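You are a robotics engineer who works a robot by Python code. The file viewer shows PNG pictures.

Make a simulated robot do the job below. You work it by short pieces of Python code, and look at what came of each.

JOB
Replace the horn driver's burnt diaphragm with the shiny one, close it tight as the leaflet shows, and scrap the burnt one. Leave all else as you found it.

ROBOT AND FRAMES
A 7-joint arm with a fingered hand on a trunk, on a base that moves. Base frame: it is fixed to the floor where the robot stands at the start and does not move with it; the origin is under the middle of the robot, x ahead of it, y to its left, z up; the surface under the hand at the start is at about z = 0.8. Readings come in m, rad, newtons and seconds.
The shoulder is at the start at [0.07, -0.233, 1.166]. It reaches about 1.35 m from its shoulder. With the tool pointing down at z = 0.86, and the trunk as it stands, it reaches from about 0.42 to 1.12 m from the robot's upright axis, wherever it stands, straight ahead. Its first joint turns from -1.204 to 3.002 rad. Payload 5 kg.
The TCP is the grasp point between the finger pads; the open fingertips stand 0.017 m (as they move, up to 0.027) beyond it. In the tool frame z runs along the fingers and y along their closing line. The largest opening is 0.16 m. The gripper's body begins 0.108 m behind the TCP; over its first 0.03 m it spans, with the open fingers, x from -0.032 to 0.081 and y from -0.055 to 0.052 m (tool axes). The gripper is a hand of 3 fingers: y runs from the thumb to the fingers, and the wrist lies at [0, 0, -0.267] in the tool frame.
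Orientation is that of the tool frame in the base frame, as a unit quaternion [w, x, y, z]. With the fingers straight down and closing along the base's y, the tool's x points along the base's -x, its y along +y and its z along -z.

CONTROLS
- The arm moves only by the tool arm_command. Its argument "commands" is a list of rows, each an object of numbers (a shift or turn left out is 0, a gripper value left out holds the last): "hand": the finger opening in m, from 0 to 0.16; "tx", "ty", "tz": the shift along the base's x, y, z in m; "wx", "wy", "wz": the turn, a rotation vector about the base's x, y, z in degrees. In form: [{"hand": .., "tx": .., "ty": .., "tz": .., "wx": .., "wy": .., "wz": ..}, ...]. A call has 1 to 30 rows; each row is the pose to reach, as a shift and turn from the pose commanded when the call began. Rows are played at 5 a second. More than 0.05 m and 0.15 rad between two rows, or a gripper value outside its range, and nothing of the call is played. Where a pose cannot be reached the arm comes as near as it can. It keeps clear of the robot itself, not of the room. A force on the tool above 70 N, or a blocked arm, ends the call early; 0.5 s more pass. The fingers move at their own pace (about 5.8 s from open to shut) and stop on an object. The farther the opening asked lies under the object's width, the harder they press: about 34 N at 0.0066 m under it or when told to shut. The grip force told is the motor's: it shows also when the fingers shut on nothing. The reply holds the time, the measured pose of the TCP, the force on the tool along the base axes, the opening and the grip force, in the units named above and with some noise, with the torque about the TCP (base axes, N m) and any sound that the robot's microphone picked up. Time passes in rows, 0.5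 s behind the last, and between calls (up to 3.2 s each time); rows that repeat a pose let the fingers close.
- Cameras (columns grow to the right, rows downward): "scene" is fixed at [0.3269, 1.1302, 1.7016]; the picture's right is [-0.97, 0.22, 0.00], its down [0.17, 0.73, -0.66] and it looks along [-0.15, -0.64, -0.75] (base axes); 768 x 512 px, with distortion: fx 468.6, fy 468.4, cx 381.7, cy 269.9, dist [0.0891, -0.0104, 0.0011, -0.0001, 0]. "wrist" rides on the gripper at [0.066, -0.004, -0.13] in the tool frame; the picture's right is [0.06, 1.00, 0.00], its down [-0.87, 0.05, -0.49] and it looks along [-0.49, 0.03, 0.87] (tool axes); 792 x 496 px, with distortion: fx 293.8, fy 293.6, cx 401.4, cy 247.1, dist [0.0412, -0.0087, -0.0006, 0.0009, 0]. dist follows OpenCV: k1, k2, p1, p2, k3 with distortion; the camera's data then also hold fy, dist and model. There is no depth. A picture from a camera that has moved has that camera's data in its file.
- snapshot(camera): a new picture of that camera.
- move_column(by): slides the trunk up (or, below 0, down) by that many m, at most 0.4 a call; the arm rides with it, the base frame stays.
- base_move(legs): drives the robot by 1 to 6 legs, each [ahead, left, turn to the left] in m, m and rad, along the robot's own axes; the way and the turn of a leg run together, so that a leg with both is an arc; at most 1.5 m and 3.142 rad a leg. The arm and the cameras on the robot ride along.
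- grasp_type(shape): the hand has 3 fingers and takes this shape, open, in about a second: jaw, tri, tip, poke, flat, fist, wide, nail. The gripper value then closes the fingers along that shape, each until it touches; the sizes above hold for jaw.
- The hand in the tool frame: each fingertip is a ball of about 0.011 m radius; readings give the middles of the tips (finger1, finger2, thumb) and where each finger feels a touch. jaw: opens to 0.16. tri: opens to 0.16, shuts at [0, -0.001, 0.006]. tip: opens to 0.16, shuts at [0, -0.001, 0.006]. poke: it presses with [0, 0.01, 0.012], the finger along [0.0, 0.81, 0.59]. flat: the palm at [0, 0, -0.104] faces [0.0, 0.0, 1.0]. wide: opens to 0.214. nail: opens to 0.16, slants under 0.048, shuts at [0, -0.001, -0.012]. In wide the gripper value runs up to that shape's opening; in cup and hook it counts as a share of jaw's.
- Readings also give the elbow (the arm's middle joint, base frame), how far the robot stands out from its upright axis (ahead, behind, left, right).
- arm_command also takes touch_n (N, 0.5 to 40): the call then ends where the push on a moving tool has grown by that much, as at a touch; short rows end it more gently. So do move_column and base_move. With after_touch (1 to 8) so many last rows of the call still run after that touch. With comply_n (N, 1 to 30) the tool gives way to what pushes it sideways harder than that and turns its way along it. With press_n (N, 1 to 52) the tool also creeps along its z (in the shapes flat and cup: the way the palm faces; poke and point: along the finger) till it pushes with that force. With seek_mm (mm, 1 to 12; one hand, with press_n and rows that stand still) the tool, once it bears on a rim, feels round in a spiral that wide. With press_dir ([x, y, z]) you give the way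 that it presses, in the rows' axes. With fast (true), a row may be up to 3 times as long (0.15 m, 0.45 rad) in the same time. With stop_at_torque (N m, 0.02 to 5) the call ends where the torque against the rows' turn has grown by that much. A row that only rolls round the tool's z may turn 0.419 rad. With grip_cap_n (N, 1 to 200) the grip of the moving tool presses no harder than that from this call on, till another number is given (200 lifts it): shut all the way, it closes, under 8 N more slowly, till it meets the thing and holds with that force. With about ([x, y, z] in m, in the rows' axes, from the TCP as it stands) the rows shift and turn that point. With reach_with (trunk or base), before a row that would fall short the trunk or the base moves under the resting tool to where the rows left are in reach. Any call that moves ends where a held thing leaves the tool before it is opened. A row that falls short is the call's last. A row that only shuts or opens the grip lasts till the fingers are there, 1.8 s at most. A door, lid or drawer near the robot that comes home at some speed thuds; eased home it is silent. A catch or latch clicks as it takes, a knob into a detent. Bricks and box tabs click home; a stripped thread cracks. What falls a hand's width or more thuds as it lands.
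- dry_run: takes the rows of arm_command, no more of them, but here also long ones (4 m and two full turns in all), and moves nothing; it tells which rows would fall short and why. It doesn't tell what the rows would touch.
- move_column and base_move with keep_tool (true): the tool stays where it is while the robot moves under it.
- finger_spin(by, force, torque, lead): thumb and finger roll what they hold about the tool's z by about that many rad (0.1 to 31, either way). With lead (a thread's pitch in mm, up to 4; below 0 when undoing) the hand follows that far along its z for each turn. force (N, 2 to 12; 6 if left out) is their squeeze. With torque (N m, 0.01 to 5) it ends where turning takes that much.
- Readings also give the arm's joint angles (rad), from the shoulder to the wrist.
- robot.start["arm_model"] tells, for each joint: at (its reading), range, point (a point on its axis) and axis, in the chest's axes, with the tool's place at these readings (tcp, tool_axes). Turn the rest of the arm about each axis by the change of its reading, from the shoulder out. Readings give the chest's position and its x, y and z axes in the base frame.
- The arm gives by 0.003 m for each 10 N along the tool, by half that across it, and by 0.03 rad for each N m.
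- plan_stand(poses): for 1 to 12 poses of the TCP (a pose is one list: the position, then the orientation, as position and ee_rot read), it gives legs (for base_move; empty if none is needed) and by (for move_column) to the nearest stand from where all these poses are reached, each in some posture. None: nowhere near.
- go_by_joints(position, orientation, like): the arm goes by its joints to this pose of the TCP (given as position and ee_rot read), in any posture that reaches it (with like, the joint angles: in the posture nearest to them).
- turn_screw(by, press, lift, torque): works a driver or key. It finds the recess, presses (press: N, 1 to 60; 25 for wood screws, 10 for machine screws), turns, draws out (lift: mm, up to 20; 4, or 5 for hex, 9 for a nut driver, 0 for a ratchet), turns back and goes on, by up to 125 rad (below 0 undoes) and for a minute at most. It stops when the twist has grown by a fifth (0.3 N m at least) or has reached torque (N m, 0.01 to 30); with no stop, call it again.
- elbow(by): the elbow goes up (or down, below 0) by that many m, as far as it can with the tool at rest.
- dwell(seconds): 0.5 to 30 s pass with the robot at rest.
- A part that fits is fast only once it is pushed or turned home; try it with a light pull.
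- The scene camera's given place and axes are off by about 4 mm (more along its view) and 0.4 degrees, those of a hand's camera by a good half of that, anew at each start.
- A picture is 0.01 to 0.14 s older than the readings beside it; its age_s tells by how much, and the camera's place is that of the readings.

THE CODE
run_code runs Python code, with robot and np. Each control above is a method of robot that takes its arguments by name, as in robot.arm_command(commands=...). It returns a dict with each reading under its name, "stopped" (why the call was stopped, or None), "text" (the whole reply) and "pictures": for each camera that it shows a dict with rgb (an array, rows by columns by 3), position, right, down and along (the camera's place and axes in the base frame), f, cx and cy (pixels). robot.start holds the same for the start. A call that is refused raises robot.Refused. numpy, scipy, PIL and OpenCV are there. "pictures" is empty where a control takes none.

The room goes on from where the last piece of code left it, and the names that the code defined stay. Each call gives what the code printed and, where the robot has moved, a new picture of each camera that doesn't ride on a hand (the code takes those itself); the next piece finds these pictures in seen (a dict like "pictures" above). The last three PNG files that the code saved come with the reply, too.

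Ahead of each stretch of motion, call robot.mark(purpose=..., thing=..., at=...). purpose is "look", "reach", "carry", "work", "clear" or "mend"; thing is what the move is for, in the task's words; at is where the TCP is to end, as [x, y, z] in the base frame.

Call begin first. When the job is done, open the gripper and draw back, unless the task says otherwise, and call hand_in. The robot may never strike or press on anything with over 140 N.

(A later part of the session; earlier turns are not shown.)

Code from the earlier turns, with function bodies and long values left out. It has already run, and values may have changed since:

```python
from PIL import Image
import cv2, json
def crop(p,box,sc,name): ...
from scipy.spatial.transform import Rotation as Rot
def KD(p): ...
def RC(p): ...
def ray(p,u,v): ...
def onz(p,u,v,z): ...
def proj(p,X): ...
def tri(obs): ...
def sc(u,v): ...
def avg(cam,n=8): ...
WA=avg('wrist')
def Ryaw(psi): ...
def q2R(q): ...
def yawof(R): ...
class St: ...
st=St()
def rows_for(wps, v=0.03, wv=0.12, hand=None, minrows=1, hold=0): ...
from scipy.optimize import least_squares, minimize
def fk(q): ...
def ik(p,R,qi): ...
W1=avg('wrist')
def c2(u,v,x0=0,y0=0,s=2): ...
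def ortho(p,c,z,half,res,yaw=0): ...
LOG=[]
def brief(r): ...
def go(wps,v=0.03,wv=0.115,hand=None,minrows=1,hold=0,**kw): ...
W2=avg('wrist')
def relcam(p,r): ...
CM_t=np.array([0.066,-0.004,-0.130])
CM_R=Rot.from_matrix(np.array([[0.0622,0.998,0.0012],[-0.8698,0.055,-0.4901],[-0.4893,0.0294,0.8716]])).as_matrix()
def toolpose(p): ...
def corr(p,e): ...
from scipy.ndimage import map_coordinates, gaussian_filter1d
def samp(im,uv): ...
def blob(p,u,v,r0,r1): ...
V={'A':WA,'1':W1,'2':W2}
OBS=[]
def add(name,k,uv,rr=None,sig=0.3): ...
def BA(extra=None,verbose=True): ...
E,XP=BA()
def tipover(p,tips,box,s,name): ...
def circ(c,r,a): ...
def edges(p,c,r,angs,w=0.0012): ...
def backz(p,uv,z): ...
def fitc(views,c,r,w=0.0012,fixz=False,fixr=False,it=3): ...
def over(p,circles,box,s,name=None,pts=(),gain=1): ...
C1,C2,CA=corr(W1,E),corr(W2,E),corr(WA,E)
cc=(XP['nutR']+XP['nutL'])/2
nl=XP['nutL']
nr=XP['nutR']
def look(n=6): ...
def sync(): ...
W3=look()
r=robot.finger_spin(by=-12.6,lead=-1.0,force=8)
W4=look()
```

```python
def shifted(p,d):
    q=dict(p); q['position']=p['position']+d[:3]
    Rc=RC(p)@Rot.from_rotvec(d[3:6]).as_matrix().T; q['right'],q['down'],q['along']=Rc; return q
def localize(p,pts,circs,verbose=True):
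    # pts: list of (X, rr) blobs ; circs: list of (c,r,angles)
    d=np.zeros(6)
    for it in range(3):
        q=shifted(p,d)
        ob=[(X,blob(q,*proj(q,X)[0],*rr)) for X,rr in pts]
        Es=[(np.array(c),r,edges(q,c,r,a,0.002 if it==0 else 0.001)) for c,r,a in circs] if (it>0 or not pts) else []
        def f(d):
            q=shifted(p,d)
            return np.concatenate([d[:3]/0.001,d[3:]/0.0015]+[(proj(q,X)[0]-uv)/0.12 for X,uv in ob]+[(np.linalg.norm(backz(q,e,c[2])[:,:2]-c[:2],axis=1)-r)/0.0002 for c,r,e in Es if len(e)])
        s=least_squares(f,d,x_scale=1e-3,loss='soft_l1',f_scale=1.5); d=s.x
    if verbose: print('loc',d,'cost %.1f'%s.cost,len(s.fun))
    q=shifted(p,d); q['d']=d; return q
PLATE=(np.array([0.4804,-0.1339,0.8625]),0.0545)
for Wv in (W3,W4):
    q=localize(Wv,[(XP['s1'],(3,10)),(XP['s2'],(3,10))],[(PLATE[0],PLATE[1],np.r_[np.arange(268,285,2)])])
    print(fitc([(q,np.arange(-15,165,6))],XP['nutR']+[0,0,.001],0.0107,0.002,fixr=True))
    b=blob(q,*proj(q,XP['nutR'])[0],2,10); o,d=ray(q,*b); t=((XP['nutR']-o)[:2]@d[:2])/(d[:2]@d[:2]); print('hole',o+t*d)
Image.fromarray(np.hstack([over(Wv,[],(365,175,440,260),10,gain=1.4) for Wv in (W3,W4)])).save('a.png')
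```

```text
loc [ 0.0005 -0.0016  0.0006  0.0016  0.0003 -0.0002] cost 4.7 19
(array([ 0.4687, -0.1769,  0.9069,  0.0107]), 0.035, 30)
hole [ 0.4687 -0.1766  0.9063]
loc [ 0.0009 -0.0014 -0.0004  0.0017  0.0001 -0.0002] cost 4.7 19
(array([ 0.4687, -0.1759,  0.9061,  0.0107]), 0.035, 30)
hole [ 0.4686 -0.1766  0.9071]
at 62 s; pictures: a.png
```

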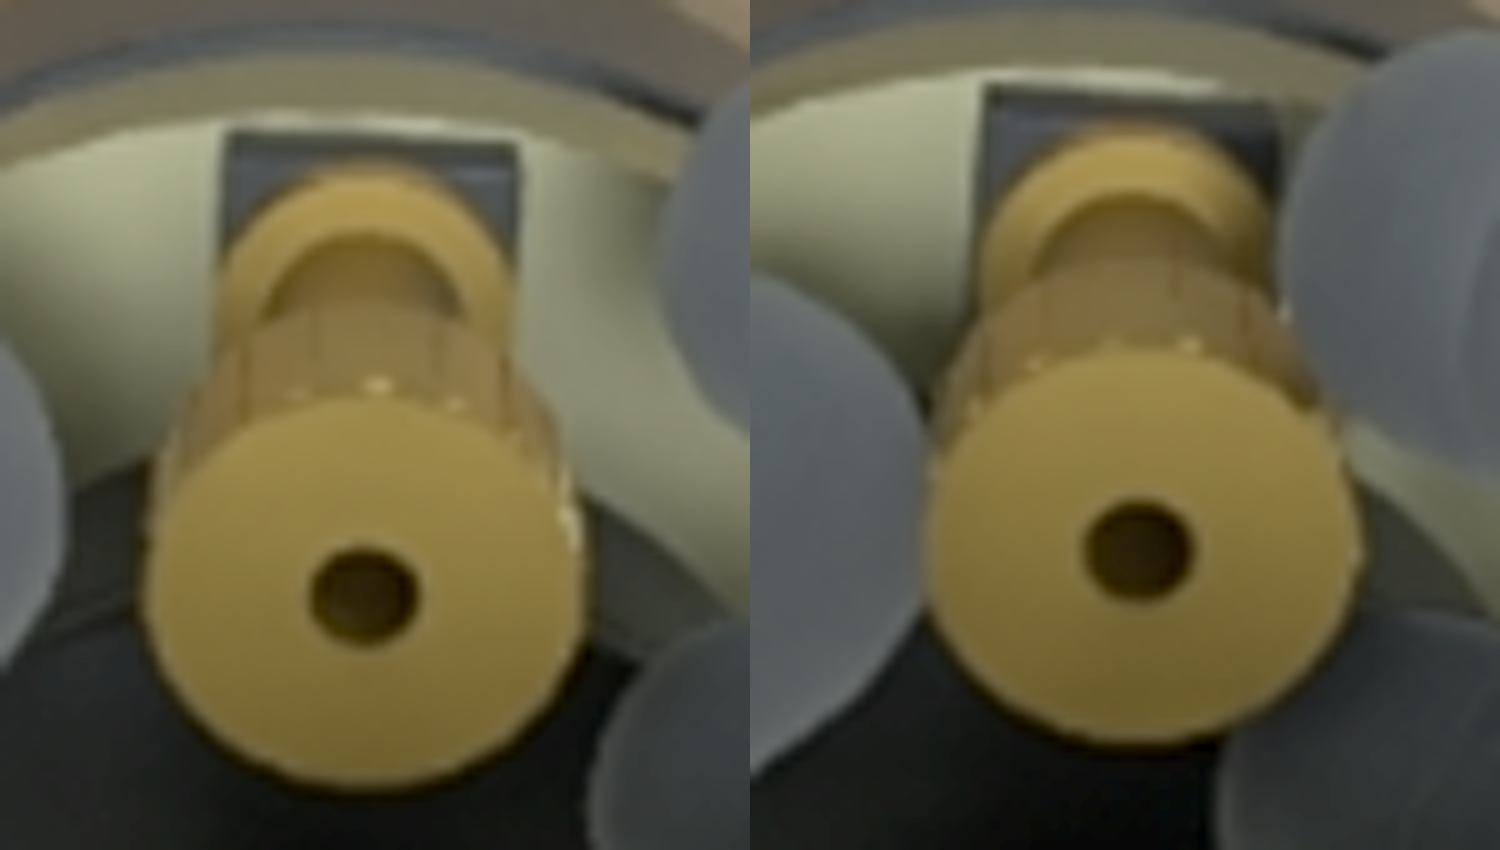

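```python
r=robot.finger_spin(by=-19,lead=-0.7,force=12); print(r['text']); LOG.append(r)
W5=look(); tipover(W5,r['fingertips'],(310,150,490,300),6,'a.png')
def nutz(Wv,N):
    q=localize(Wv,[(XP['s1'],(3,10)),(XP['s2'],(3,10))],[])
    print(fitc([(q,np.arange(-15,165,6))],[N[0],N[1],toolpose(Wv)[0][2]],0.0107,0.002,fixr=True))
    b=blob(q,*proj(q,[N[0],N[1],toolpose(Wv)[0][2]])[0],2,10); o,d=ray(q,*b); t=((N-o)[:2]@d[:2])/(d[:2]@d[:2]); print('hole',b,o+t*d)
nutz(W5,XP['nutR'])
crop(avg('scene'),(195,100,275,190),10,'b.png')
```

```text
t: 126.3
position: [0.4694, -0.1736, 0.9072]
ee_rot: [-0.001, 0.998, 0.07, -0.005]
force: [-0.3, -0.4, 0.4]
mean force: [-0.63, -0.27, 0.9]
moment: [0.02, 0.01, -0.02]
width: 0.012
grip_force: 0.0
shape: tip
fingertips: [[0.015, 0.016, 0.0066], [-0.0148, 0.0138, 0.0054], [-0.0001, -0.0193, 0.0049]]
touch: [-, -, [0.0017, -0.008, 0.0049]]
joint angles: [-0.052, 2.086, -0.117, 2.227, -1.124, 0.304, -2.569]
elbow: [0.1063, -0.3274, 1.4354]
trunk travel left (down, up): [-0.556, 0.384]
robot x, y, heading: [-0.0187, 0.3964, 0.002]
stands out: [0.578, 0.28, 0.28, 0.833]
chest position: [-0.0187, 0.3897, 1.1659]
chest axes: [[1.0, 0.006, -0.0021], [-0.006, 1.0, 0.0057], [0.0021, -0.0057, 1.0]]
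fingers rolled: -17.628
strokes: 7
tool [ 0.4684 -0.1753  0.9078] yaw -171.91 [-0.0111  0.0006 -0.9999]
loc [-0.0018 -0.0004  0.0007 -0.0003  0.0003 -0.0098] cost 10.3 10
(array([ 0.4684, -0.1773,  0.9082,  0.0107]), 0.038, 30)
hole [402.9363 229.7514] [ 0.4693 -0.177   0.9102]
at 126 s; pictures: scene, a.png, b.png
```

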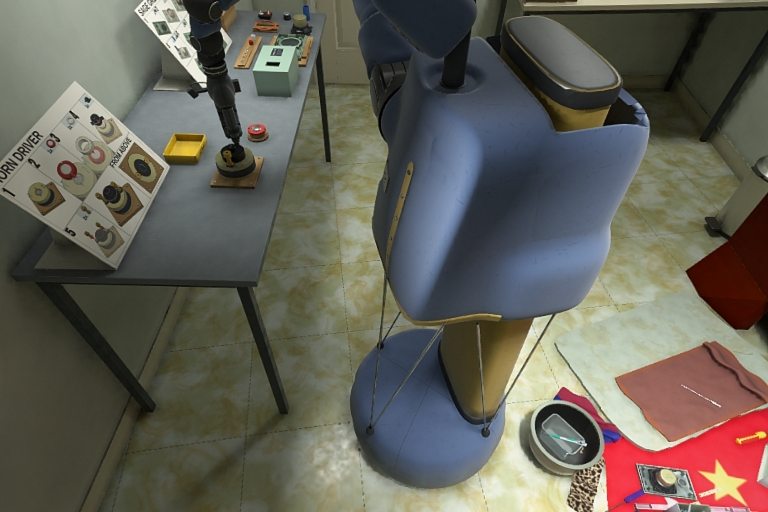

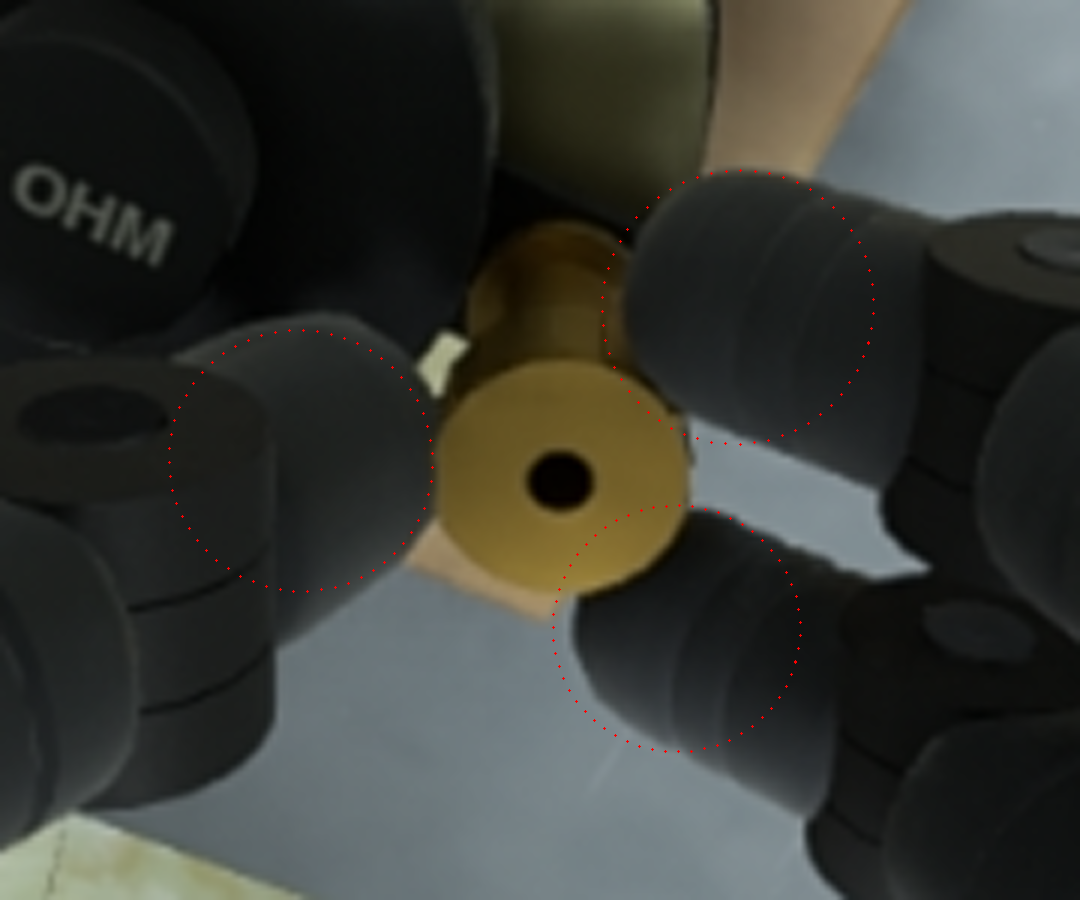

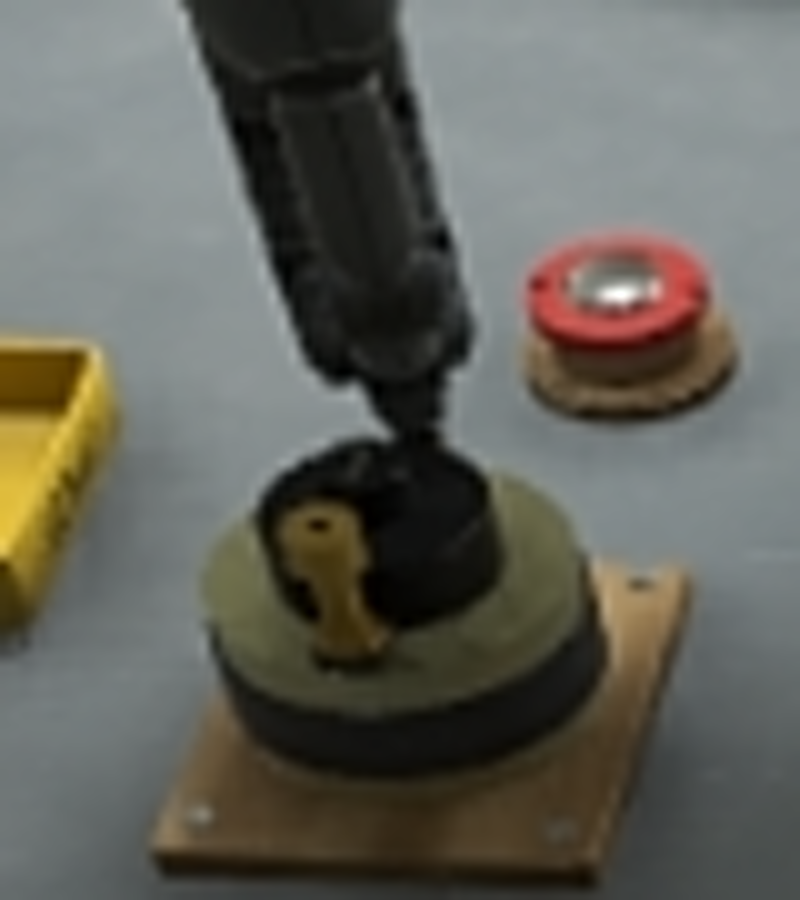

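```python
print({k:v for k,v in r.items() if k not in('text','pictures')})
crop(W5,(0,0,792,496),2,'a.png')
over(W5,[],(220,40,520,300),4,'b.png',gain=1.6);
```

```text
{'stopped': None, 't': 126.3, 'position': [0.4694, -0.1736, 0.9072], 'ee_rot': [-0.001, 0.998, 0.07, -0.005], 'force': [-0.3, -0.4, 0.4], 'mean force': [-0.63, -0.27, 0.9], 'moment': [0.02, 0.01, -0.02], 'width': 0.012, 'grip_force': 0.0, 'shape': 'tip', 'fingertips': [[0.015, 0.016, 0.0066], [-0.0148, 0.0138, 0.0054], [-0.0001, -0.0193, 0.0049]], 'touch': [None, None, [0.0017, -0.008, 0.0049]], 'joint angles': [-0.052, 2.086, -0.117, 2.227, -1.124, 0.304, -2.569], 'elbow': [0.1063, -0.3274, 1.4354], 'trunk travel left (down, up)': [-0.556, 0.384], 'robot x, y, heading': [-0.0187, 0.3964, 0.002], 'stands out': [0.578, 0.28, 0.28, 0.833], 'chest position': [-0.0187, 0.3897, 1.1659], 'chest axes': [[1.0, 0.006, -0.0021], [-0.006, 1.0, 0.0057], [0.0021, -0.0057, 1.0]], 'fingers rolled': -17.628, 'strokes': 7}
at 126 s; pictures: a.png, b.png
```

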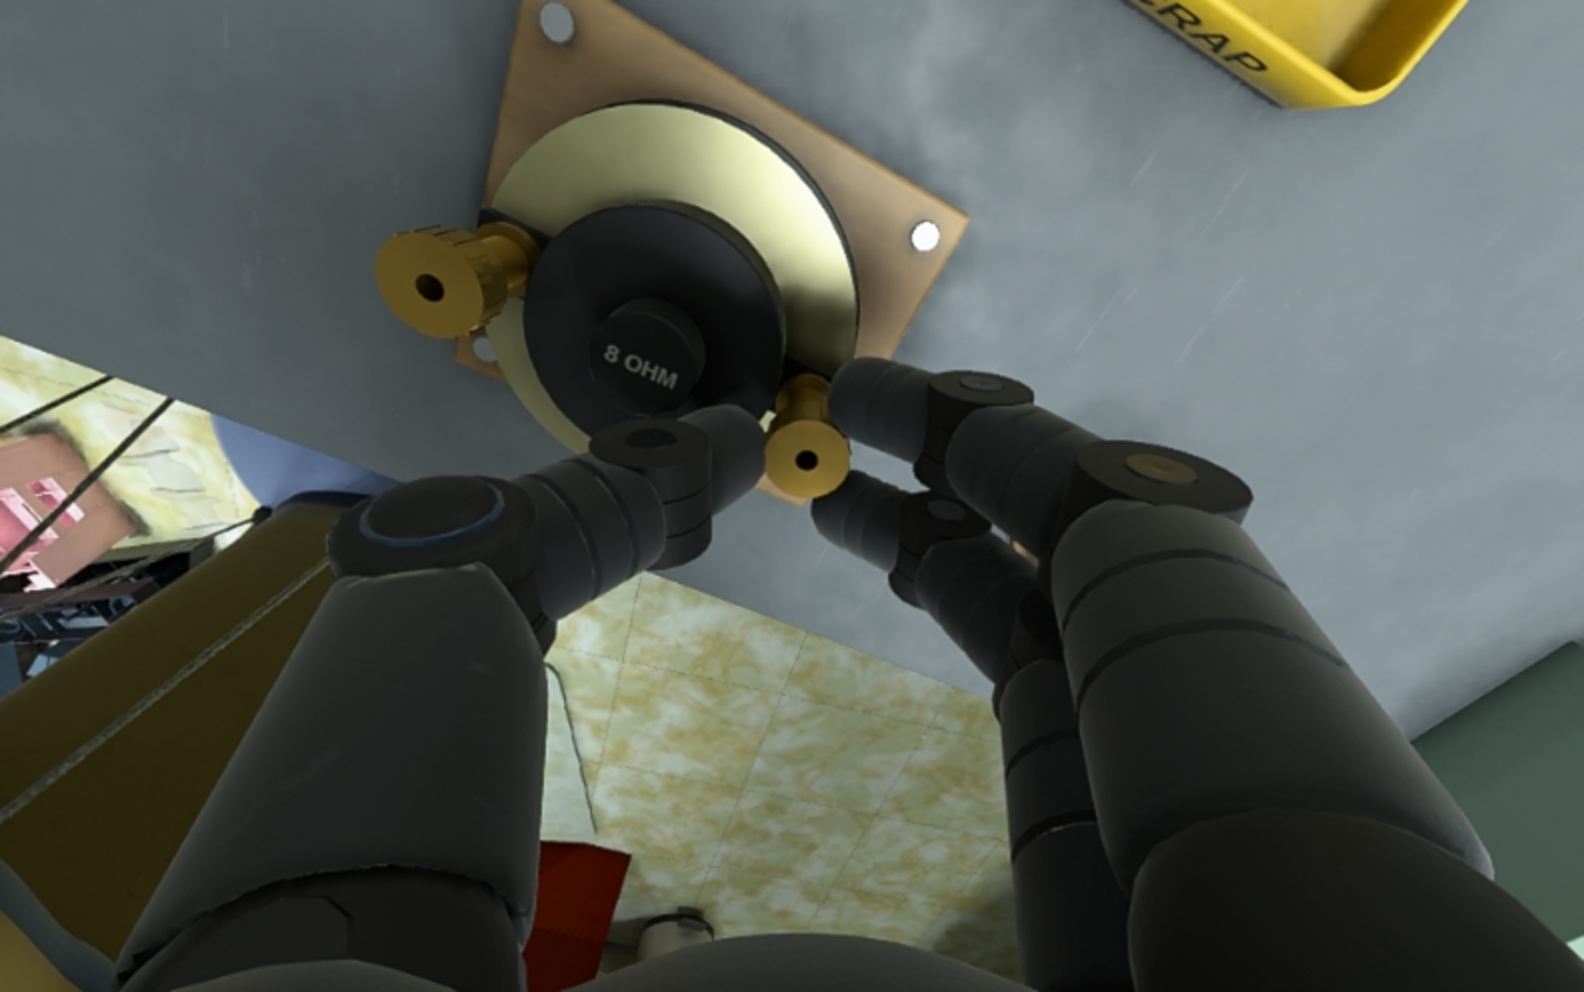

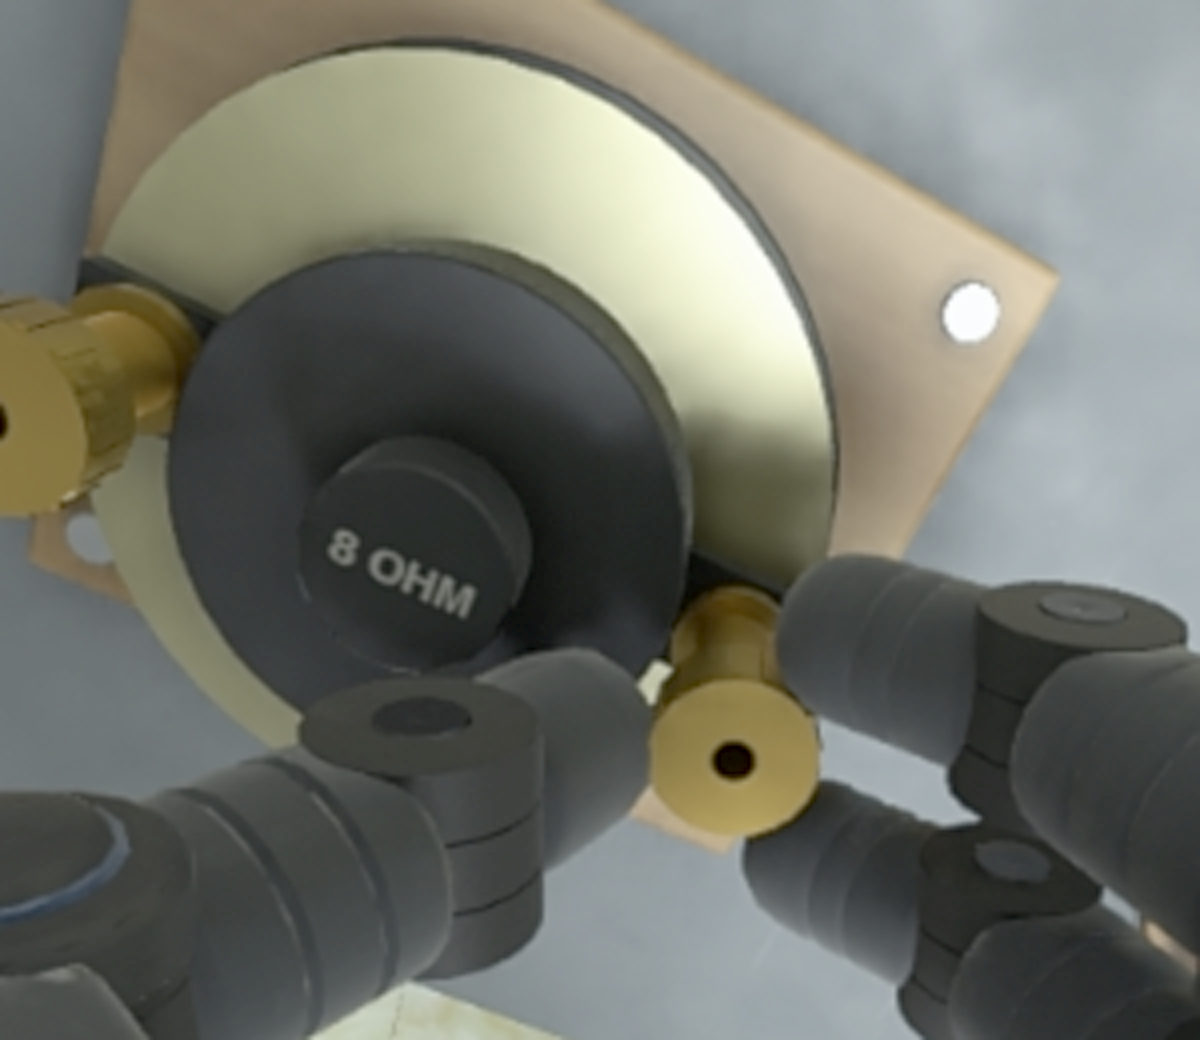

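```python
V.update({'3':W3,'4':W4,'5':W5})
add('s3','1',c2(829,598,300,0,5),(2,8)); add('s4','1',c2(855,426),(1.5,6))
add('s2','5',c2(925,236),(3,11)); add('s4','5',c2(557,21),(5,13)); add('nutL','5',c2(429,286),(3,11)); add('nutR5','5',c2(806,460),(2,10))
for k in '34':
    for s in ('s1','s2'): add(s,k,blob(V[k],*proj(V[k],XP[s])[0],3,10),(3,10))
add('nutR','3',c2(549,508,310,150,6),(2,10)); add('nutR4','4',c2(563,480,310,150,6),(2,10))
for k in '34':
    add('nutL',k,blob(V[k],*proj(V[k],XP['nutL'])[0],0.5,7),(1,7))
def model(g):
    cx,cy,th,zs,zn,a,b,dn,z4,z5=g; ex=np.array([np.cos(th),np.sin(th),0]); ey=np.array([-np.sin(th),np.cos(th),0]); c=np.array([cx,cy,0]); Z=np.array([0,0,1.])
    return dict(s1=c-a*ex-b*ey+zs*Z,s2=c+a*ex-b*ey+zs*Z,s3=c-a*ex+b*ey+zs*Z,s4=c+a*ex+b*ey+zs*Z,nutR=c-dn*ey+zn*Z,nutL=c+dn*ey+zn*Z,nutR4=c-dn*ey+(zn+z4)*Z,nutR5=c-dn*ey+(zn+z5)*Z)
def BA2(g0):
    M=model(g0); names=sorted({o[0] for o in OBS if sum(x[0]==o[0] for x in OBS)>1 and o[0] not in M}); ks=list(V)
    X0=[tri([(V[k],*uv) for n,k,uv,s in OBS if n==m])[0] for m in names]; ng=len(g0); nk=len(ks)
    def un(x):
        e=x[:6]; g=x[6:6+ng]; D=x[6+ng:6+ng+6*nk].reshape(-1,6); X=dict(zip(names,x[6+ng+6*nk:].reshape(-1,3))); X.update(model(g))
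        return e,g,D,X,{k:shifted(corr(V[k],e),d) for k,d in zip(ks,D)}
    def f(x):
        e,g,D,X,C=un(x)
        res=[(proj(C[k],X[n])[0]-uv)/s for n,k,uv,s in OBS if n in X]
        return np.r_[np.ravel(res),e[:3]/0.002,e[3:]/0.004,(D[:,:3]/0.0008).ravel(),(D[:,3:]/0.0015).ravel()]
    s=least_squares(f,np.r_[E,g0,np.zeros(6*nk),np.ravel(X0)],x_scale=1e-3,loss='soft_l1',f_scale=2)
    sd=np.sqrt(np.diag(np.linalg.inv(s.jac.T@s.jac))); e,g,D,X,C=un(s.x)
    print('e',e,sd[:6],'cost',s.cost); print('g',g,'\n  ',sd[6:6+ng],np.degrees(g[2])); print(D)
    print([(n,k,np.round(proj(C[k],X[n])[0]-uv,2).tolist()) for n,k,uv,s_ in OBS if n in X and np.linalg.norm(proj(C[k],X[n])[0]-uv)>0.3])
    return e,g,X,C
E,G,XP,CV=BA2([.4807,-.1337,-.26,.818,.9055,.053,.06,.0447,.001,.003])
```

```text
moved nutL 5 [0.2516 0.6686]
e [-0.0016  0.0004 -0.     -0.0025 -0.0017  0.0022] [0.0005 0.0004 0.002  0.0008 0.0012 0.0026] cost 8.403158263761068
g [ 0.481  -0.1335 -0.2594  0.8182  0.9077  0.053   0.063   0.044   0.0006
  0.002 ] 
   [0.0005 0.0005 0.0026 0.0022 0.0021 0.0002 0.0003 0.0002 0.0003 0.0002] -14.86318682300631
[[ 0.0003 -0.0001  0.0002  0.0002 -0.0002 -0.0002]
 [ 0.      0.0005 -0.0013  0.0013 -0.0003  0.0012]
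 [-0.0007  0.0002  0.0009  0.0004 -0.0007  0.0003]
 [ 0.0002 -0.0003  0.0004 -0.0013  0.     -0.0004]
 [ 0.0007 -0.0003 -0.0006 -0.0003  0.0002 -0.0005]
 [-0.0004  0.      0.0002  0.0002  0.0008 -0.0006]]
[('l4', '1', [0.03, -0.32])]
at 126 s; pictures: none, as the robot has not moved
```

```python
r=robot.arm_command(commands=[dict(tz=0.003,hand=0.017)]); brief(r)
r=robot.finger_spin(by=-15,lead=-0.8,force=12); print(r['text']); LOG.append(r)
W6=look(); crop(W6,(0,0,792,496),2,'a.png')
crop(avg('scene'),(195,100,275,190),10,'b.png')
```

```text
t 126.7 pos [ 0.4695 -0.1747  0.9109] yaw -171.98 z [-0.01   0.001 -1.   ] F [0.1, 0.4, -0.2] M [-0.01, -0.02, 0.0] w 0.0141 g 0.0 stopped None
    fingertips: [[0.015, 0.016, 0.0066], [-0.0148, 0.0138, 0.0054], [-0.0005, -0.02, 0.0044]]
    touch: [-, -, [0.002, -0.0091, 0.0047]]
    joint angles: [-0.045, 2.089, -0.119, 2.227, -1.126, 0.309, -2.571]
    joints allow a turn about the tool's z of: [5.585, -0.349]
t: 188.4
position: [0.4702, -0.176, 0.9117]
ee_rot: [0.004, 0.995, 0.103, -0.008]
force: [-0.1, -0.2, 0.5]
mean force: [-0.41, -0.12, -0.58]
moment: [0.0, -0.02, -0.01]
width: 0.0195
grip_force: 0.0
shape: tip
fingertips: [[0.0161, 0.02, 0.0058], [-0.015, 0.0185, 0.0057], [-0.0001, -0.0207, 0.0044]]
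joint angles: [-0.066, 2.128, -0.127, 2.227, -1.086, 0.314, -2.627]
elbow: [0.1088, -0.3165, 1.4554]
trunk travel left (down, up): [-0.555, 0.385]
robot x, y, heading: [-0.0187, 0.3964, 0.002]
stands out: [0.579, 0.28, 0.28, 0.821]
chest position: [-0.0186, 0.3898, 1.1655]
chest axes: [[1.0, 0.006, -0.0022], [-0.0059, 1.0, 0.0056], [0.0022, -0.0056, 1.0]]
fingers rolled: -9.425
strokes: 7
tool [ 0.47   -0.175   0.9119] yaw -168.19 [-0.0147 -0.013  -0.9998]
at 188 s; pictures: scene, a.png, b.png
```

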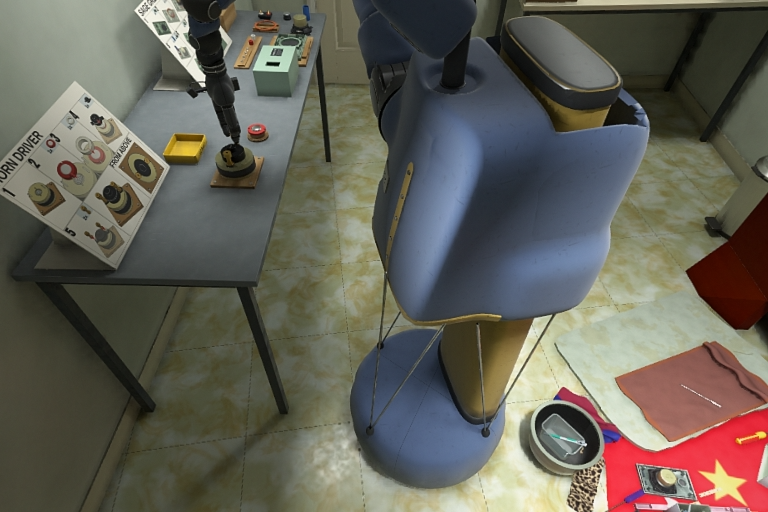

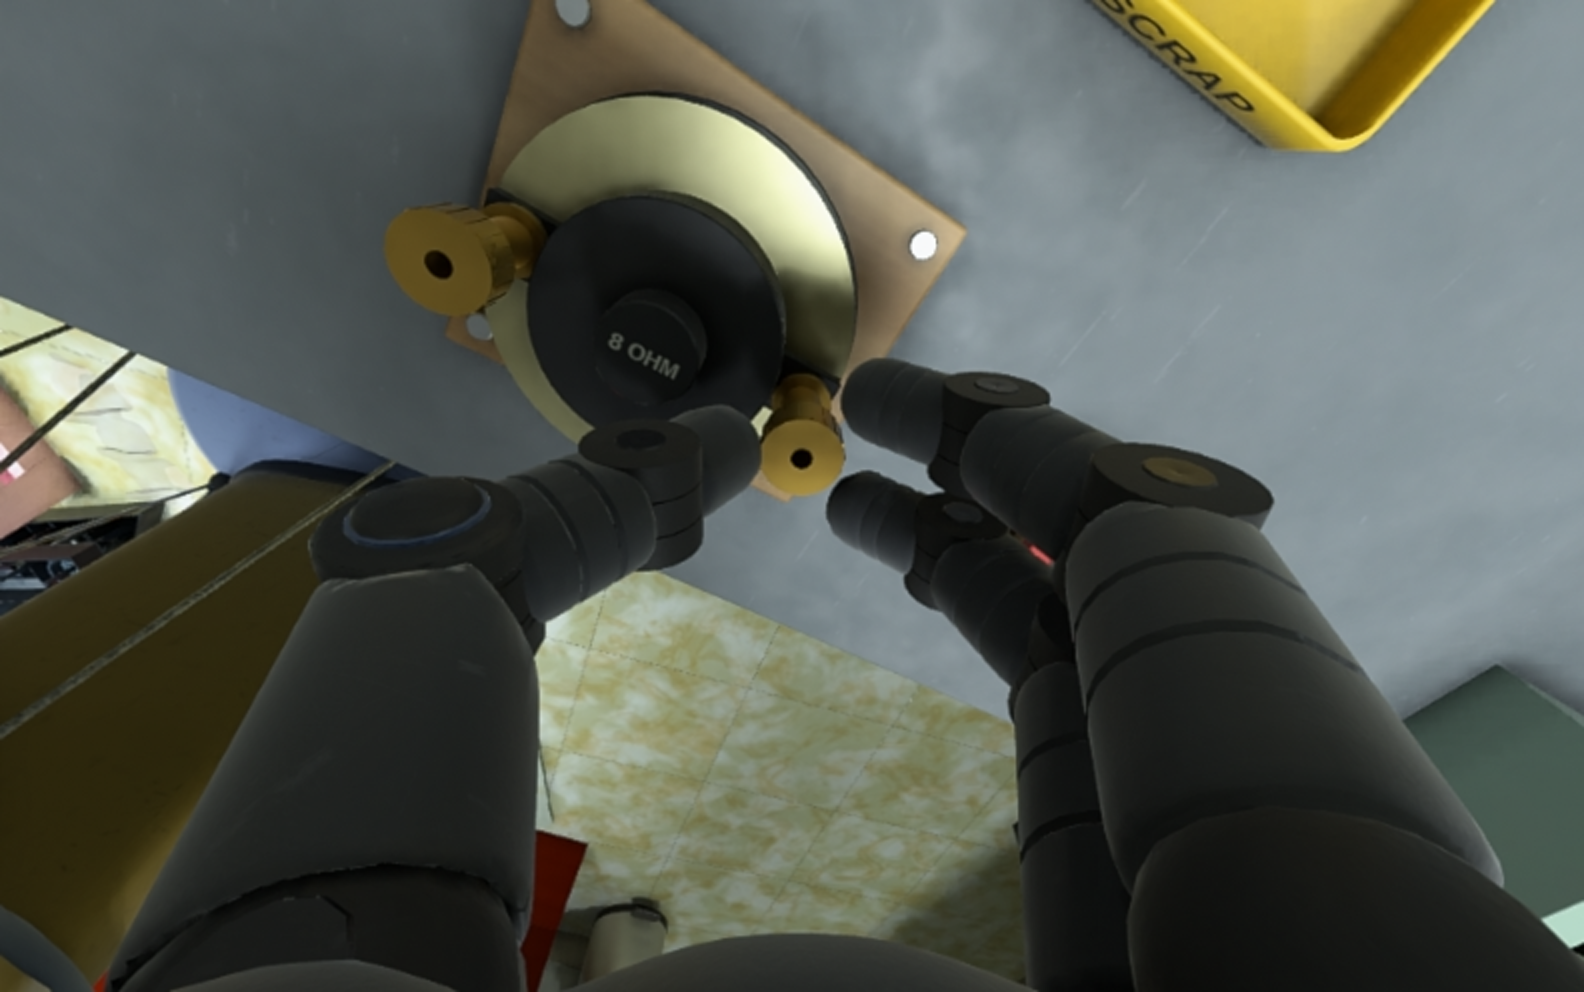

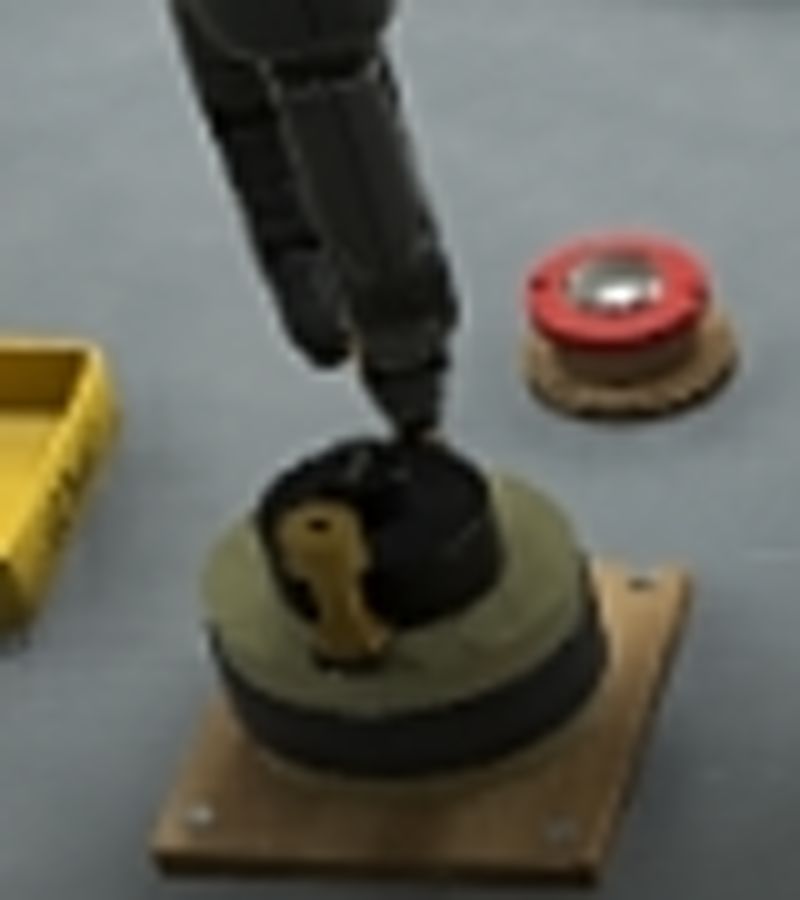

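```python
def nutz(Wv,N,names,zg=None):
    rr=lambda X,rad: (0.45*rad*294/np.linalg.norm(X-Wv['position']),1.9*rad*294/np.linalg.norm(X-Wv['position']))
    q=localize(Wv,[(XP[n],rr(XP[n],0.0027 if n.startswith('nut') else 0.0045)) for n in names],[])
    zg=zg or toolpose(Wv)[0][2]
    print(fitc([(q,yawof(toolpose(Wv)[1])+np.arange(-90,90,6))],[N[0],N[1],zg],0.0106,0.002,fixr=True))
    b=blob(q,*proj(q,[N[0],N[1],zg])[0],2,10); o,d=ray(q,*b); t=((N-o)[:2]@d[:2])/(d[:2]@d[:2]); X=o+t*d
    print('hole',b,X,'rise mm %.1f'%((X[2]-N[2])*1000),'tool true',truetool(q)[0]); return q
def truetool(q):
    Rc=RC(q); R=Rc.T@CM_R@Rot.from_rotvec(E[3:6]).as_matrix().T
    return q['position']-R@(CM_t+E[:3]),R
q=nutz(corr(W5,E),XP['nutR'],['s2','s4','nutL'])
q=nutz(W6,XP['nutR'],['s2','nutL'])
cc=G[:2]
print('knob',fitc([(CV['5'],np.arange(-60,70,5)),(CV['2'],np.arange(190,320,5)),(CV['1'],np.arange(120,240,5))],[cc[0],cc[1],0.899],0.0135,0.0015))
print('covertop',fitc([(CV['1'],np.arange(-70,40,4)),(CV['2'],np.r_[np.arange(-15,55,4),np.arange(95,165,4)]),(CV['5'],np.arange(95,170,4))],[cc[0],cc[1],0.884],0.0335,0.002))
print('plate',fitc([(CV['1'],np.r_[np.arange(-70,40,4),np.arange(100,230,4)]),(CV['5'],np.r_[np.arange(-70,50,4)]),(CV['2'],np.r_[np.arange(200,240,4),np.arange(270,310,4)])],[cc[0],cc[1],0.864],0.054,0.0015))
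print('newdia',fitc([(CV['1'],np.arange(200,330,4)),(CV['A'],np.arange(10,150,4))],[0.4095,-0.3227,0.835],0.029,0.002),XP['n1'],XP['n2'])
over(W6,[],(350,160,450,270),9,'a.png',gain=1.8);
```

```text
loc [-0.0004  0.      0.0002  0.0003  0.0008 -0.0006] cost 0.5 12
(array([ 0.4688, -0.1763,  0.908 ,  0.0106]), 0.036, 30)
hole [402.9421 229.7504] [ 0.4697 -0.176   0.9097] rise mm 2.0 tool true [ 0.4679 -0.1752  0.9081]
loc [-0.0009 -0.0009  0.     -0.0001 -0.0001  0.0006] cost 0.9 10
(array([ 0.477 , -0.1744,  0.9233,  0.0106]), 0.142, 25)
hole [400.3582 228.9762] [ 0.4697 -0.1758  0.9106] rise mm 2.9 tool true [ 0.4691 -0.176   0.9119]
knob (array([ 0.4812, -0.134 ,  0.9005,  0.0133]), 0.247, 73)
covertop (array([ 0.4811, -0.1334,  0.8843,  0.0334]), 0.062, 82)
plate (array([ 0.481 , -0.1335,  0.8636,  0.054 ]), 0.068, 110)
newdia (array([ 0.4106, -0.3215,  0.8321,  0.0293]), 0.076, 68) [ 0.3886 -0.3154  0.8341] [ 0.433  -0.3276  0.8331]
at 188 s; pictures: a.png
```

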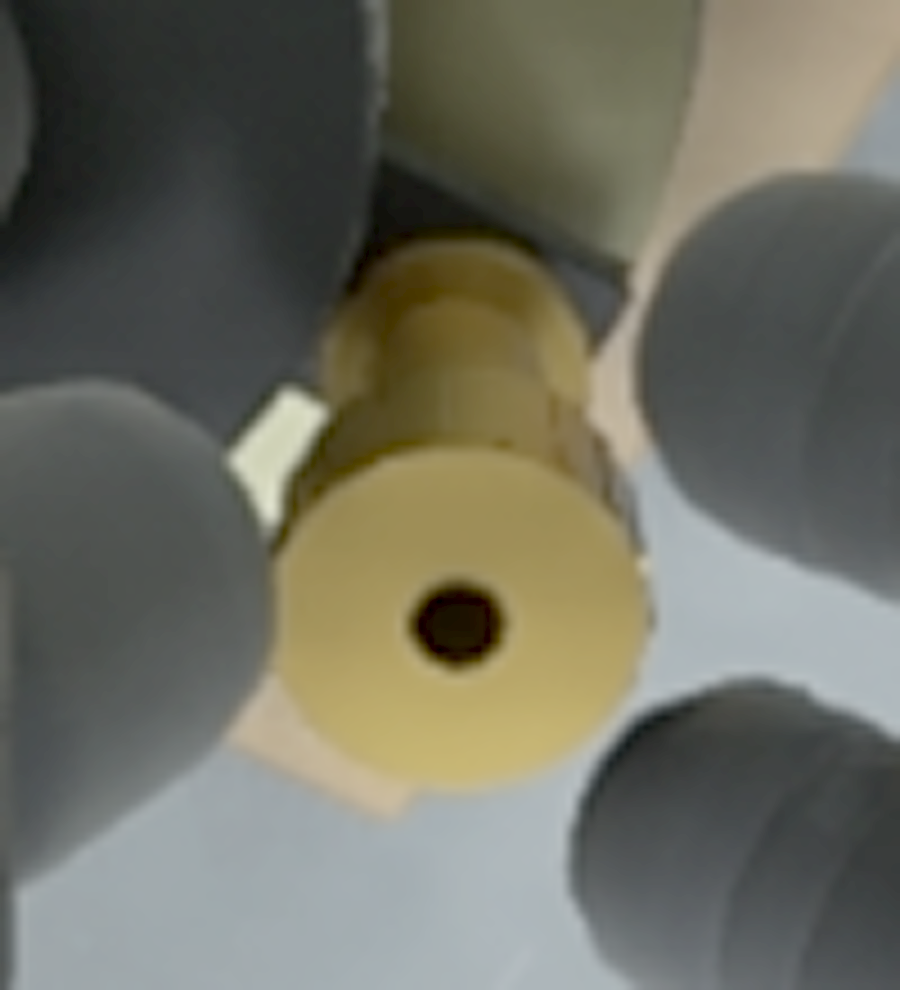

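```python
def rowsabs(lst):
    rows=[]
    for p,R,h in lst:
        d=np.array(p,float)-st.p; rv=np.degrees(Rot.from_matrix(R@st.R.T).as_rotvec())
        row=dict(tx=float(d[0]),ty=float(d[1]),tz=float(d[2]),wx=float(rv[0]),wy=float(rv[1]),wz=float(rv[2]))
        if h is not None: row['hand']=float(h)
        rows.append(row)
    return rows
def play(lst,quiet=False,**kw):
    r=robot.arm_command(commands=rowsabs(lst),**kw); st.last=r; LOG.append(r)
    if r['stopped']: st.p=np.array(r['position']); st.R=q2R(r['ee_rot'])
    else: st.p=np.array(lst[-1][0],float); st.R=lst[-1][1]
    if not quiet or r['stopped']: brief(r)
    return r
def ease(n):
    t=np.arange(1,n+1)/n; w=np.ones(n); w[0]=w[-1]=0.5; return np.cumsum(w)/w.sum()
Z=np.array([0,0,1.])
def swing(P,y0,y1,lift=0.006,op=0.026):
    n=int(np.ceil(abs(y1-y0)/23.5))+1; P=np.array(P,float)
    L=[(st.p,st.R,op),(P+lift*Z,Ryaw(y0),op)]+[(P+lift*Z,Ryaw(y0+(y1-y0)*s),op) for s in ease(n)]+[(P,Ryaw(y1),op)]
    return L
def turn(P,y0,y1,dz=0.0,step=23.5):
    n=int(np.ceil(abs(y1-y0)/step))+1; P=np.array(P,float)
    return [(P+dz*s*Z,Ryaw(y0+(y1-y0)*s),None) for s in ease(n)]
st.p,st.R=truetool(q); y=yawof(st.R)%360; print(y)
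P=np.array([0.4697,-0.1760,0.9115])
YA,YB=-115,195
L=swing(P,y,YA); L+= [(P,Ryaw(YA),0.026),(P,Ryaw(YA),0.0),(P,Ryaw(YA),0.0)]
r=play(L,grip_cap_n=10)
try:
    r=play(turn(P,YA,YB,0.0007))
except robot.Refused as ex:
    print('refused',ex); r=play(turn(P,YA,YB,0.0))
W7=look(); q=nutz(W7,XP['nutR'],['s2','nutL']); over(W7,[],(330,150,470,280),7,'a.png',gain=1.5);
```

```text
191.84743163754737
t 194.9 pos [ 0.4707 -0.1753  0.9101] yaw -114.81 z [-0.002  0.003 -1.   ] F [1.7, -1.0, -0.2] M [0.03, 0.01, 0.0] w 0.0104 g 7.1 stopped None
    mean force: [0.66, -0.22, 0.13]
    fingertips: [[0.0149, 0.0086, 0.0062], [-0.0155, 0.0115, 0.007], [0.0002, -0.0197, 0.0042]]
    touch: [[0.007, 0.006, 0.0058], [-0.0081, 0.0071, 0.0057], [-0.0005, -0.0113, 0.004]]
    joint angles: [-0.031, 2.039, -0.087, 2.224, -1.187, 0.293, 2.705]
    joints allow a turn about the tool's z of: [0.175, -5.76]
t 198.5 pos [ 0.4714 -0.1766  0.912 ] yaw -164.83 z [-0.002 -0.    -1.   ] F [0.4, 0.2, -0.3] M [-0.01, 0.0, 0.02] w 0.0091 g 6.9 stopped None
    fingertips: [[0.0149, 0.0086, 0.0062], [-0.0155, 0.0115, 0.007], [0.0002, -0.0197, 0.0042]]
    touch: [[0.0071, 0.0062, 0.0064], [-0.0084, 0.0075, 0.0073], [-0.0005, -0.0109, 0.0042]]
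    joint angles: [-0.12, 2.353, -0.288, 2.239, -0.757, 0.356, -2.644]
    joints allow a turn about the tool's z of: [5.585, -0.349]
tool [ 0.4696 -0.1765  0.9118] yaw -165.00 [-0.0011 -0.0011 -1.    ]
loc [-0.0004 -0.0004  0.001   0.0002 -0.0009  0.002 ] cost 1.7 10
(array([ 0.4673, -0.177 ,  0.9085,  0.0106]), 0.098, 24)
hole [398.8771 230.7707] [ 0.4698 -0.1761  0.9135] rise mm 5.8 tool true [ 0.4694 -0.177   0.9127]
at 198 s; pictures: scene, a.png
```

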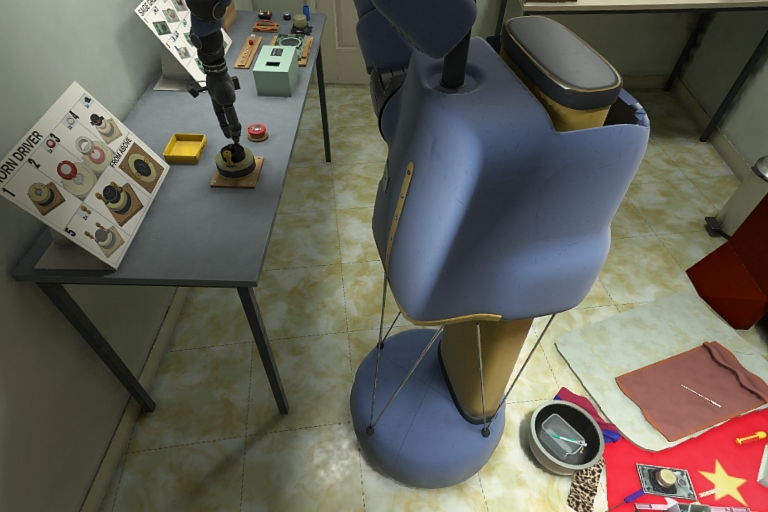

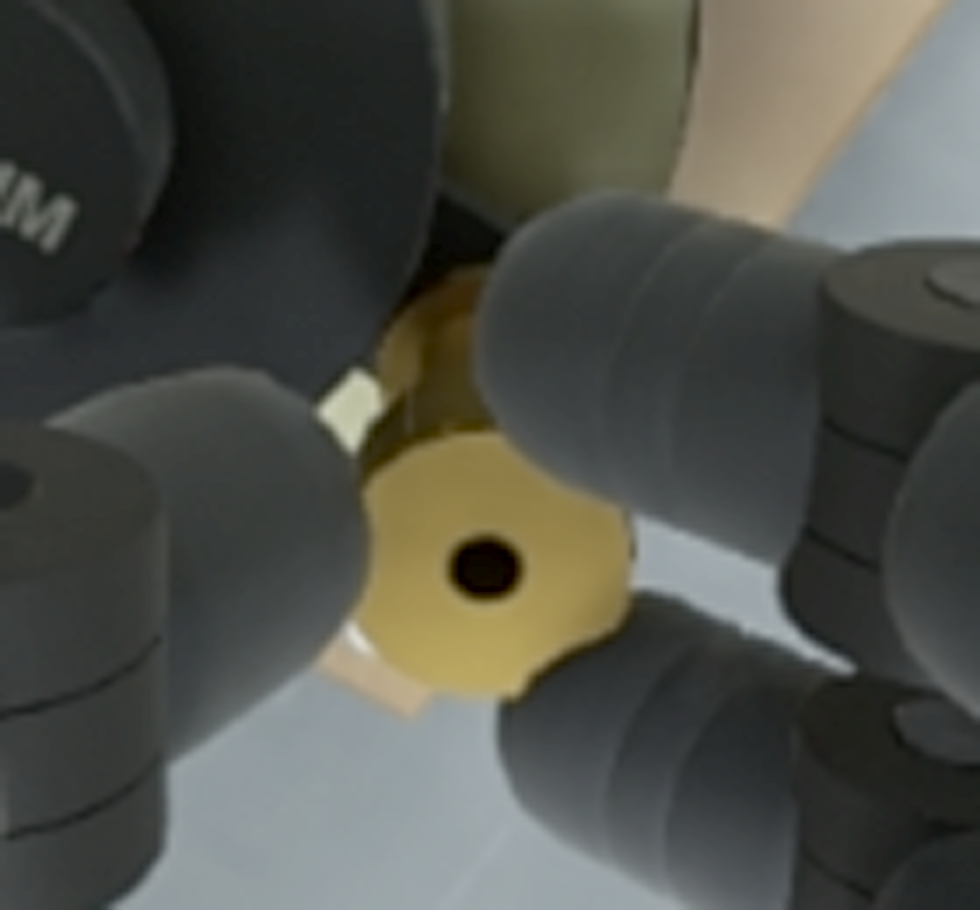

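```python
P0=st.p.copy()
r=play([(P0+0.0015*Z,st.R,None),(P0+0.0015*Z,st.R,None),(P0+0.0015*Z,st.R,None)])
W8=look(); q=nutz(W8,XP['nutR'],['s2','nutL']); over(W8,[],(330,150,470,280),7,'a.png',gain=1.5);
```

```text
t 199.2 pos [ 0.4709 -0.1754  0.9125] yaw -165.18 z [ 0.  0. -1.] F [-0.3, -0.6, 0.4] M [-0.02, 0.0, -0.01] w 0.0092 g 6.8 stopped None
    mean force: [-0.02, -0.18, -0.31]
    fingertips: [[0.0149, 0.0086, 0.0062], [-0.0155, 0.0115, 0.007], [0.0002, -0.0197, 0.0042]]
    touch: [[0.0071, 0.0059, 0.0055], [-0.0083, 0.0074, 0.0076], [-0.0011, -0.0114, 0.0048]]
    joint angles: [-0.119, 2.353, -0.286, 2.239, -0.759, 0.358, -2.639]
    joints allow a turn about the tool's z of: [5.585, -0.349]
tool [ 0.4707 -0.1766  0.9128] yaw -165.15 [-0.0009  0.0012 -1.    ]
loc [-0.0009 -0.0001  0.0009 -0.0001  0.0002  0.0002] cost 0.8 10
(array([ 0.4695, -0.176 ,  0.9127,  0.0106]), 0.066, 19)
hole [398.7295 230.6395] [ 0.4697 -0.1759  0.9135] rise mm 5.8 tool true [ 0.4698 -0.1768  0.9138]
at 199 s; pictures: scene, a.png
```

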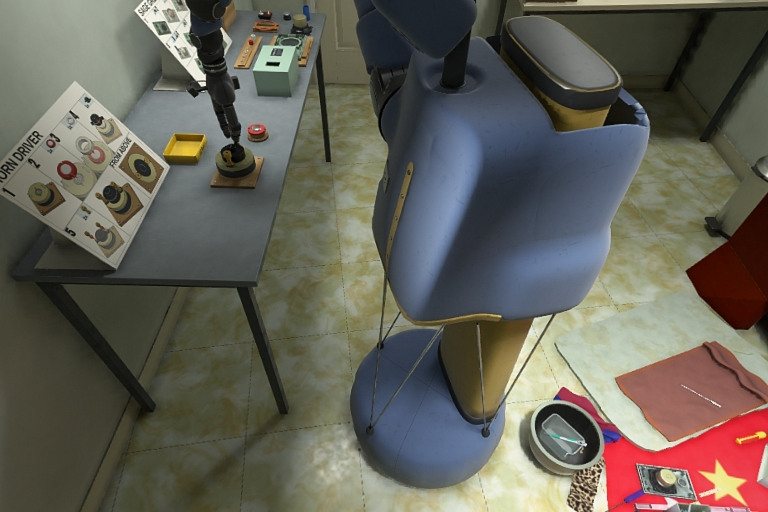

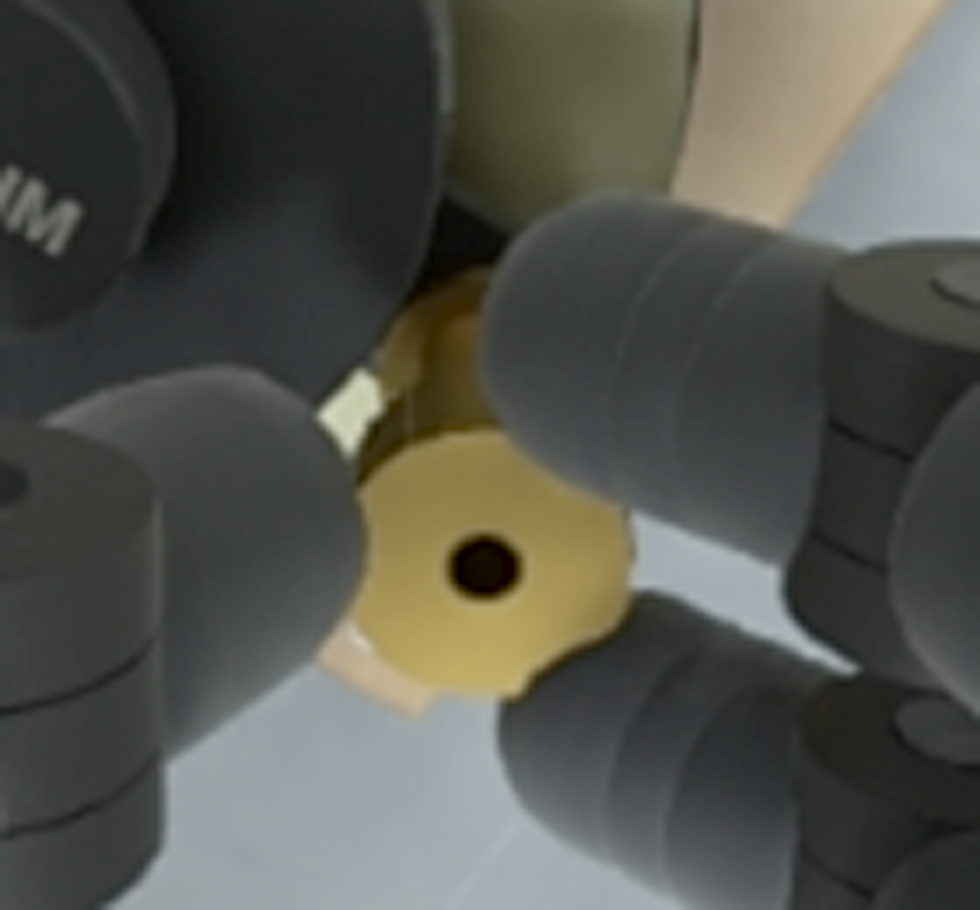

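```python
PARK_NR=np.array([0.545,-0.265,0.85])
robot.mark(purpose='carry',thing="right thumb nut",at=PARK_NR.tolist())
P0=st.p.copy()
r=play([(P0+d*Z,st.R,None) for d in (0.001,0.002,0.004,0.007,0.011,0.015,0.019,0.023)],touch_n=4)
W9=look(); over(W9,[],(330,150,470,280),7,'a.png',gain=1.5); print(blob(W9,399,230,2,10))
crop(avg('scene'),(195,100,275,190),10,'b.png')
```

```text
t 201.3 pos [ 0.4725 -0.1766  0.936 ] yaw -165.30 z [ 0.  0. -1.] F [0.1, -0.7, -0.9] M [-0.01, 0.01, -0.01] w 0.0091 g 6.5 stopped None
    fingertips: [[0.0149, 0.0086, 0.0062], [-0.0155, 0.0115, 0.007], [0.0002, -0.0197, 0.0042]]
    touch: [[0.0066, 0.0059, 0.006], [-0.0081, 0.0068, 0.0067], [-0.0004, -0.0108, 0.0049]]
    joint angles: [-0.066, 2.325, -0.253, 2.232, -0.843, 0.393, -2.655]
    joints allow a turn about the tool's z of: [5.585, -0.349]
tool [ 0.4709 -0.1771  0.9369] yaw -165.15 [-0.0016 -0.0009 -1.    ]
[398.9443 230.403 ]
at 201 s; pictures: scene, a.png, b.png
```

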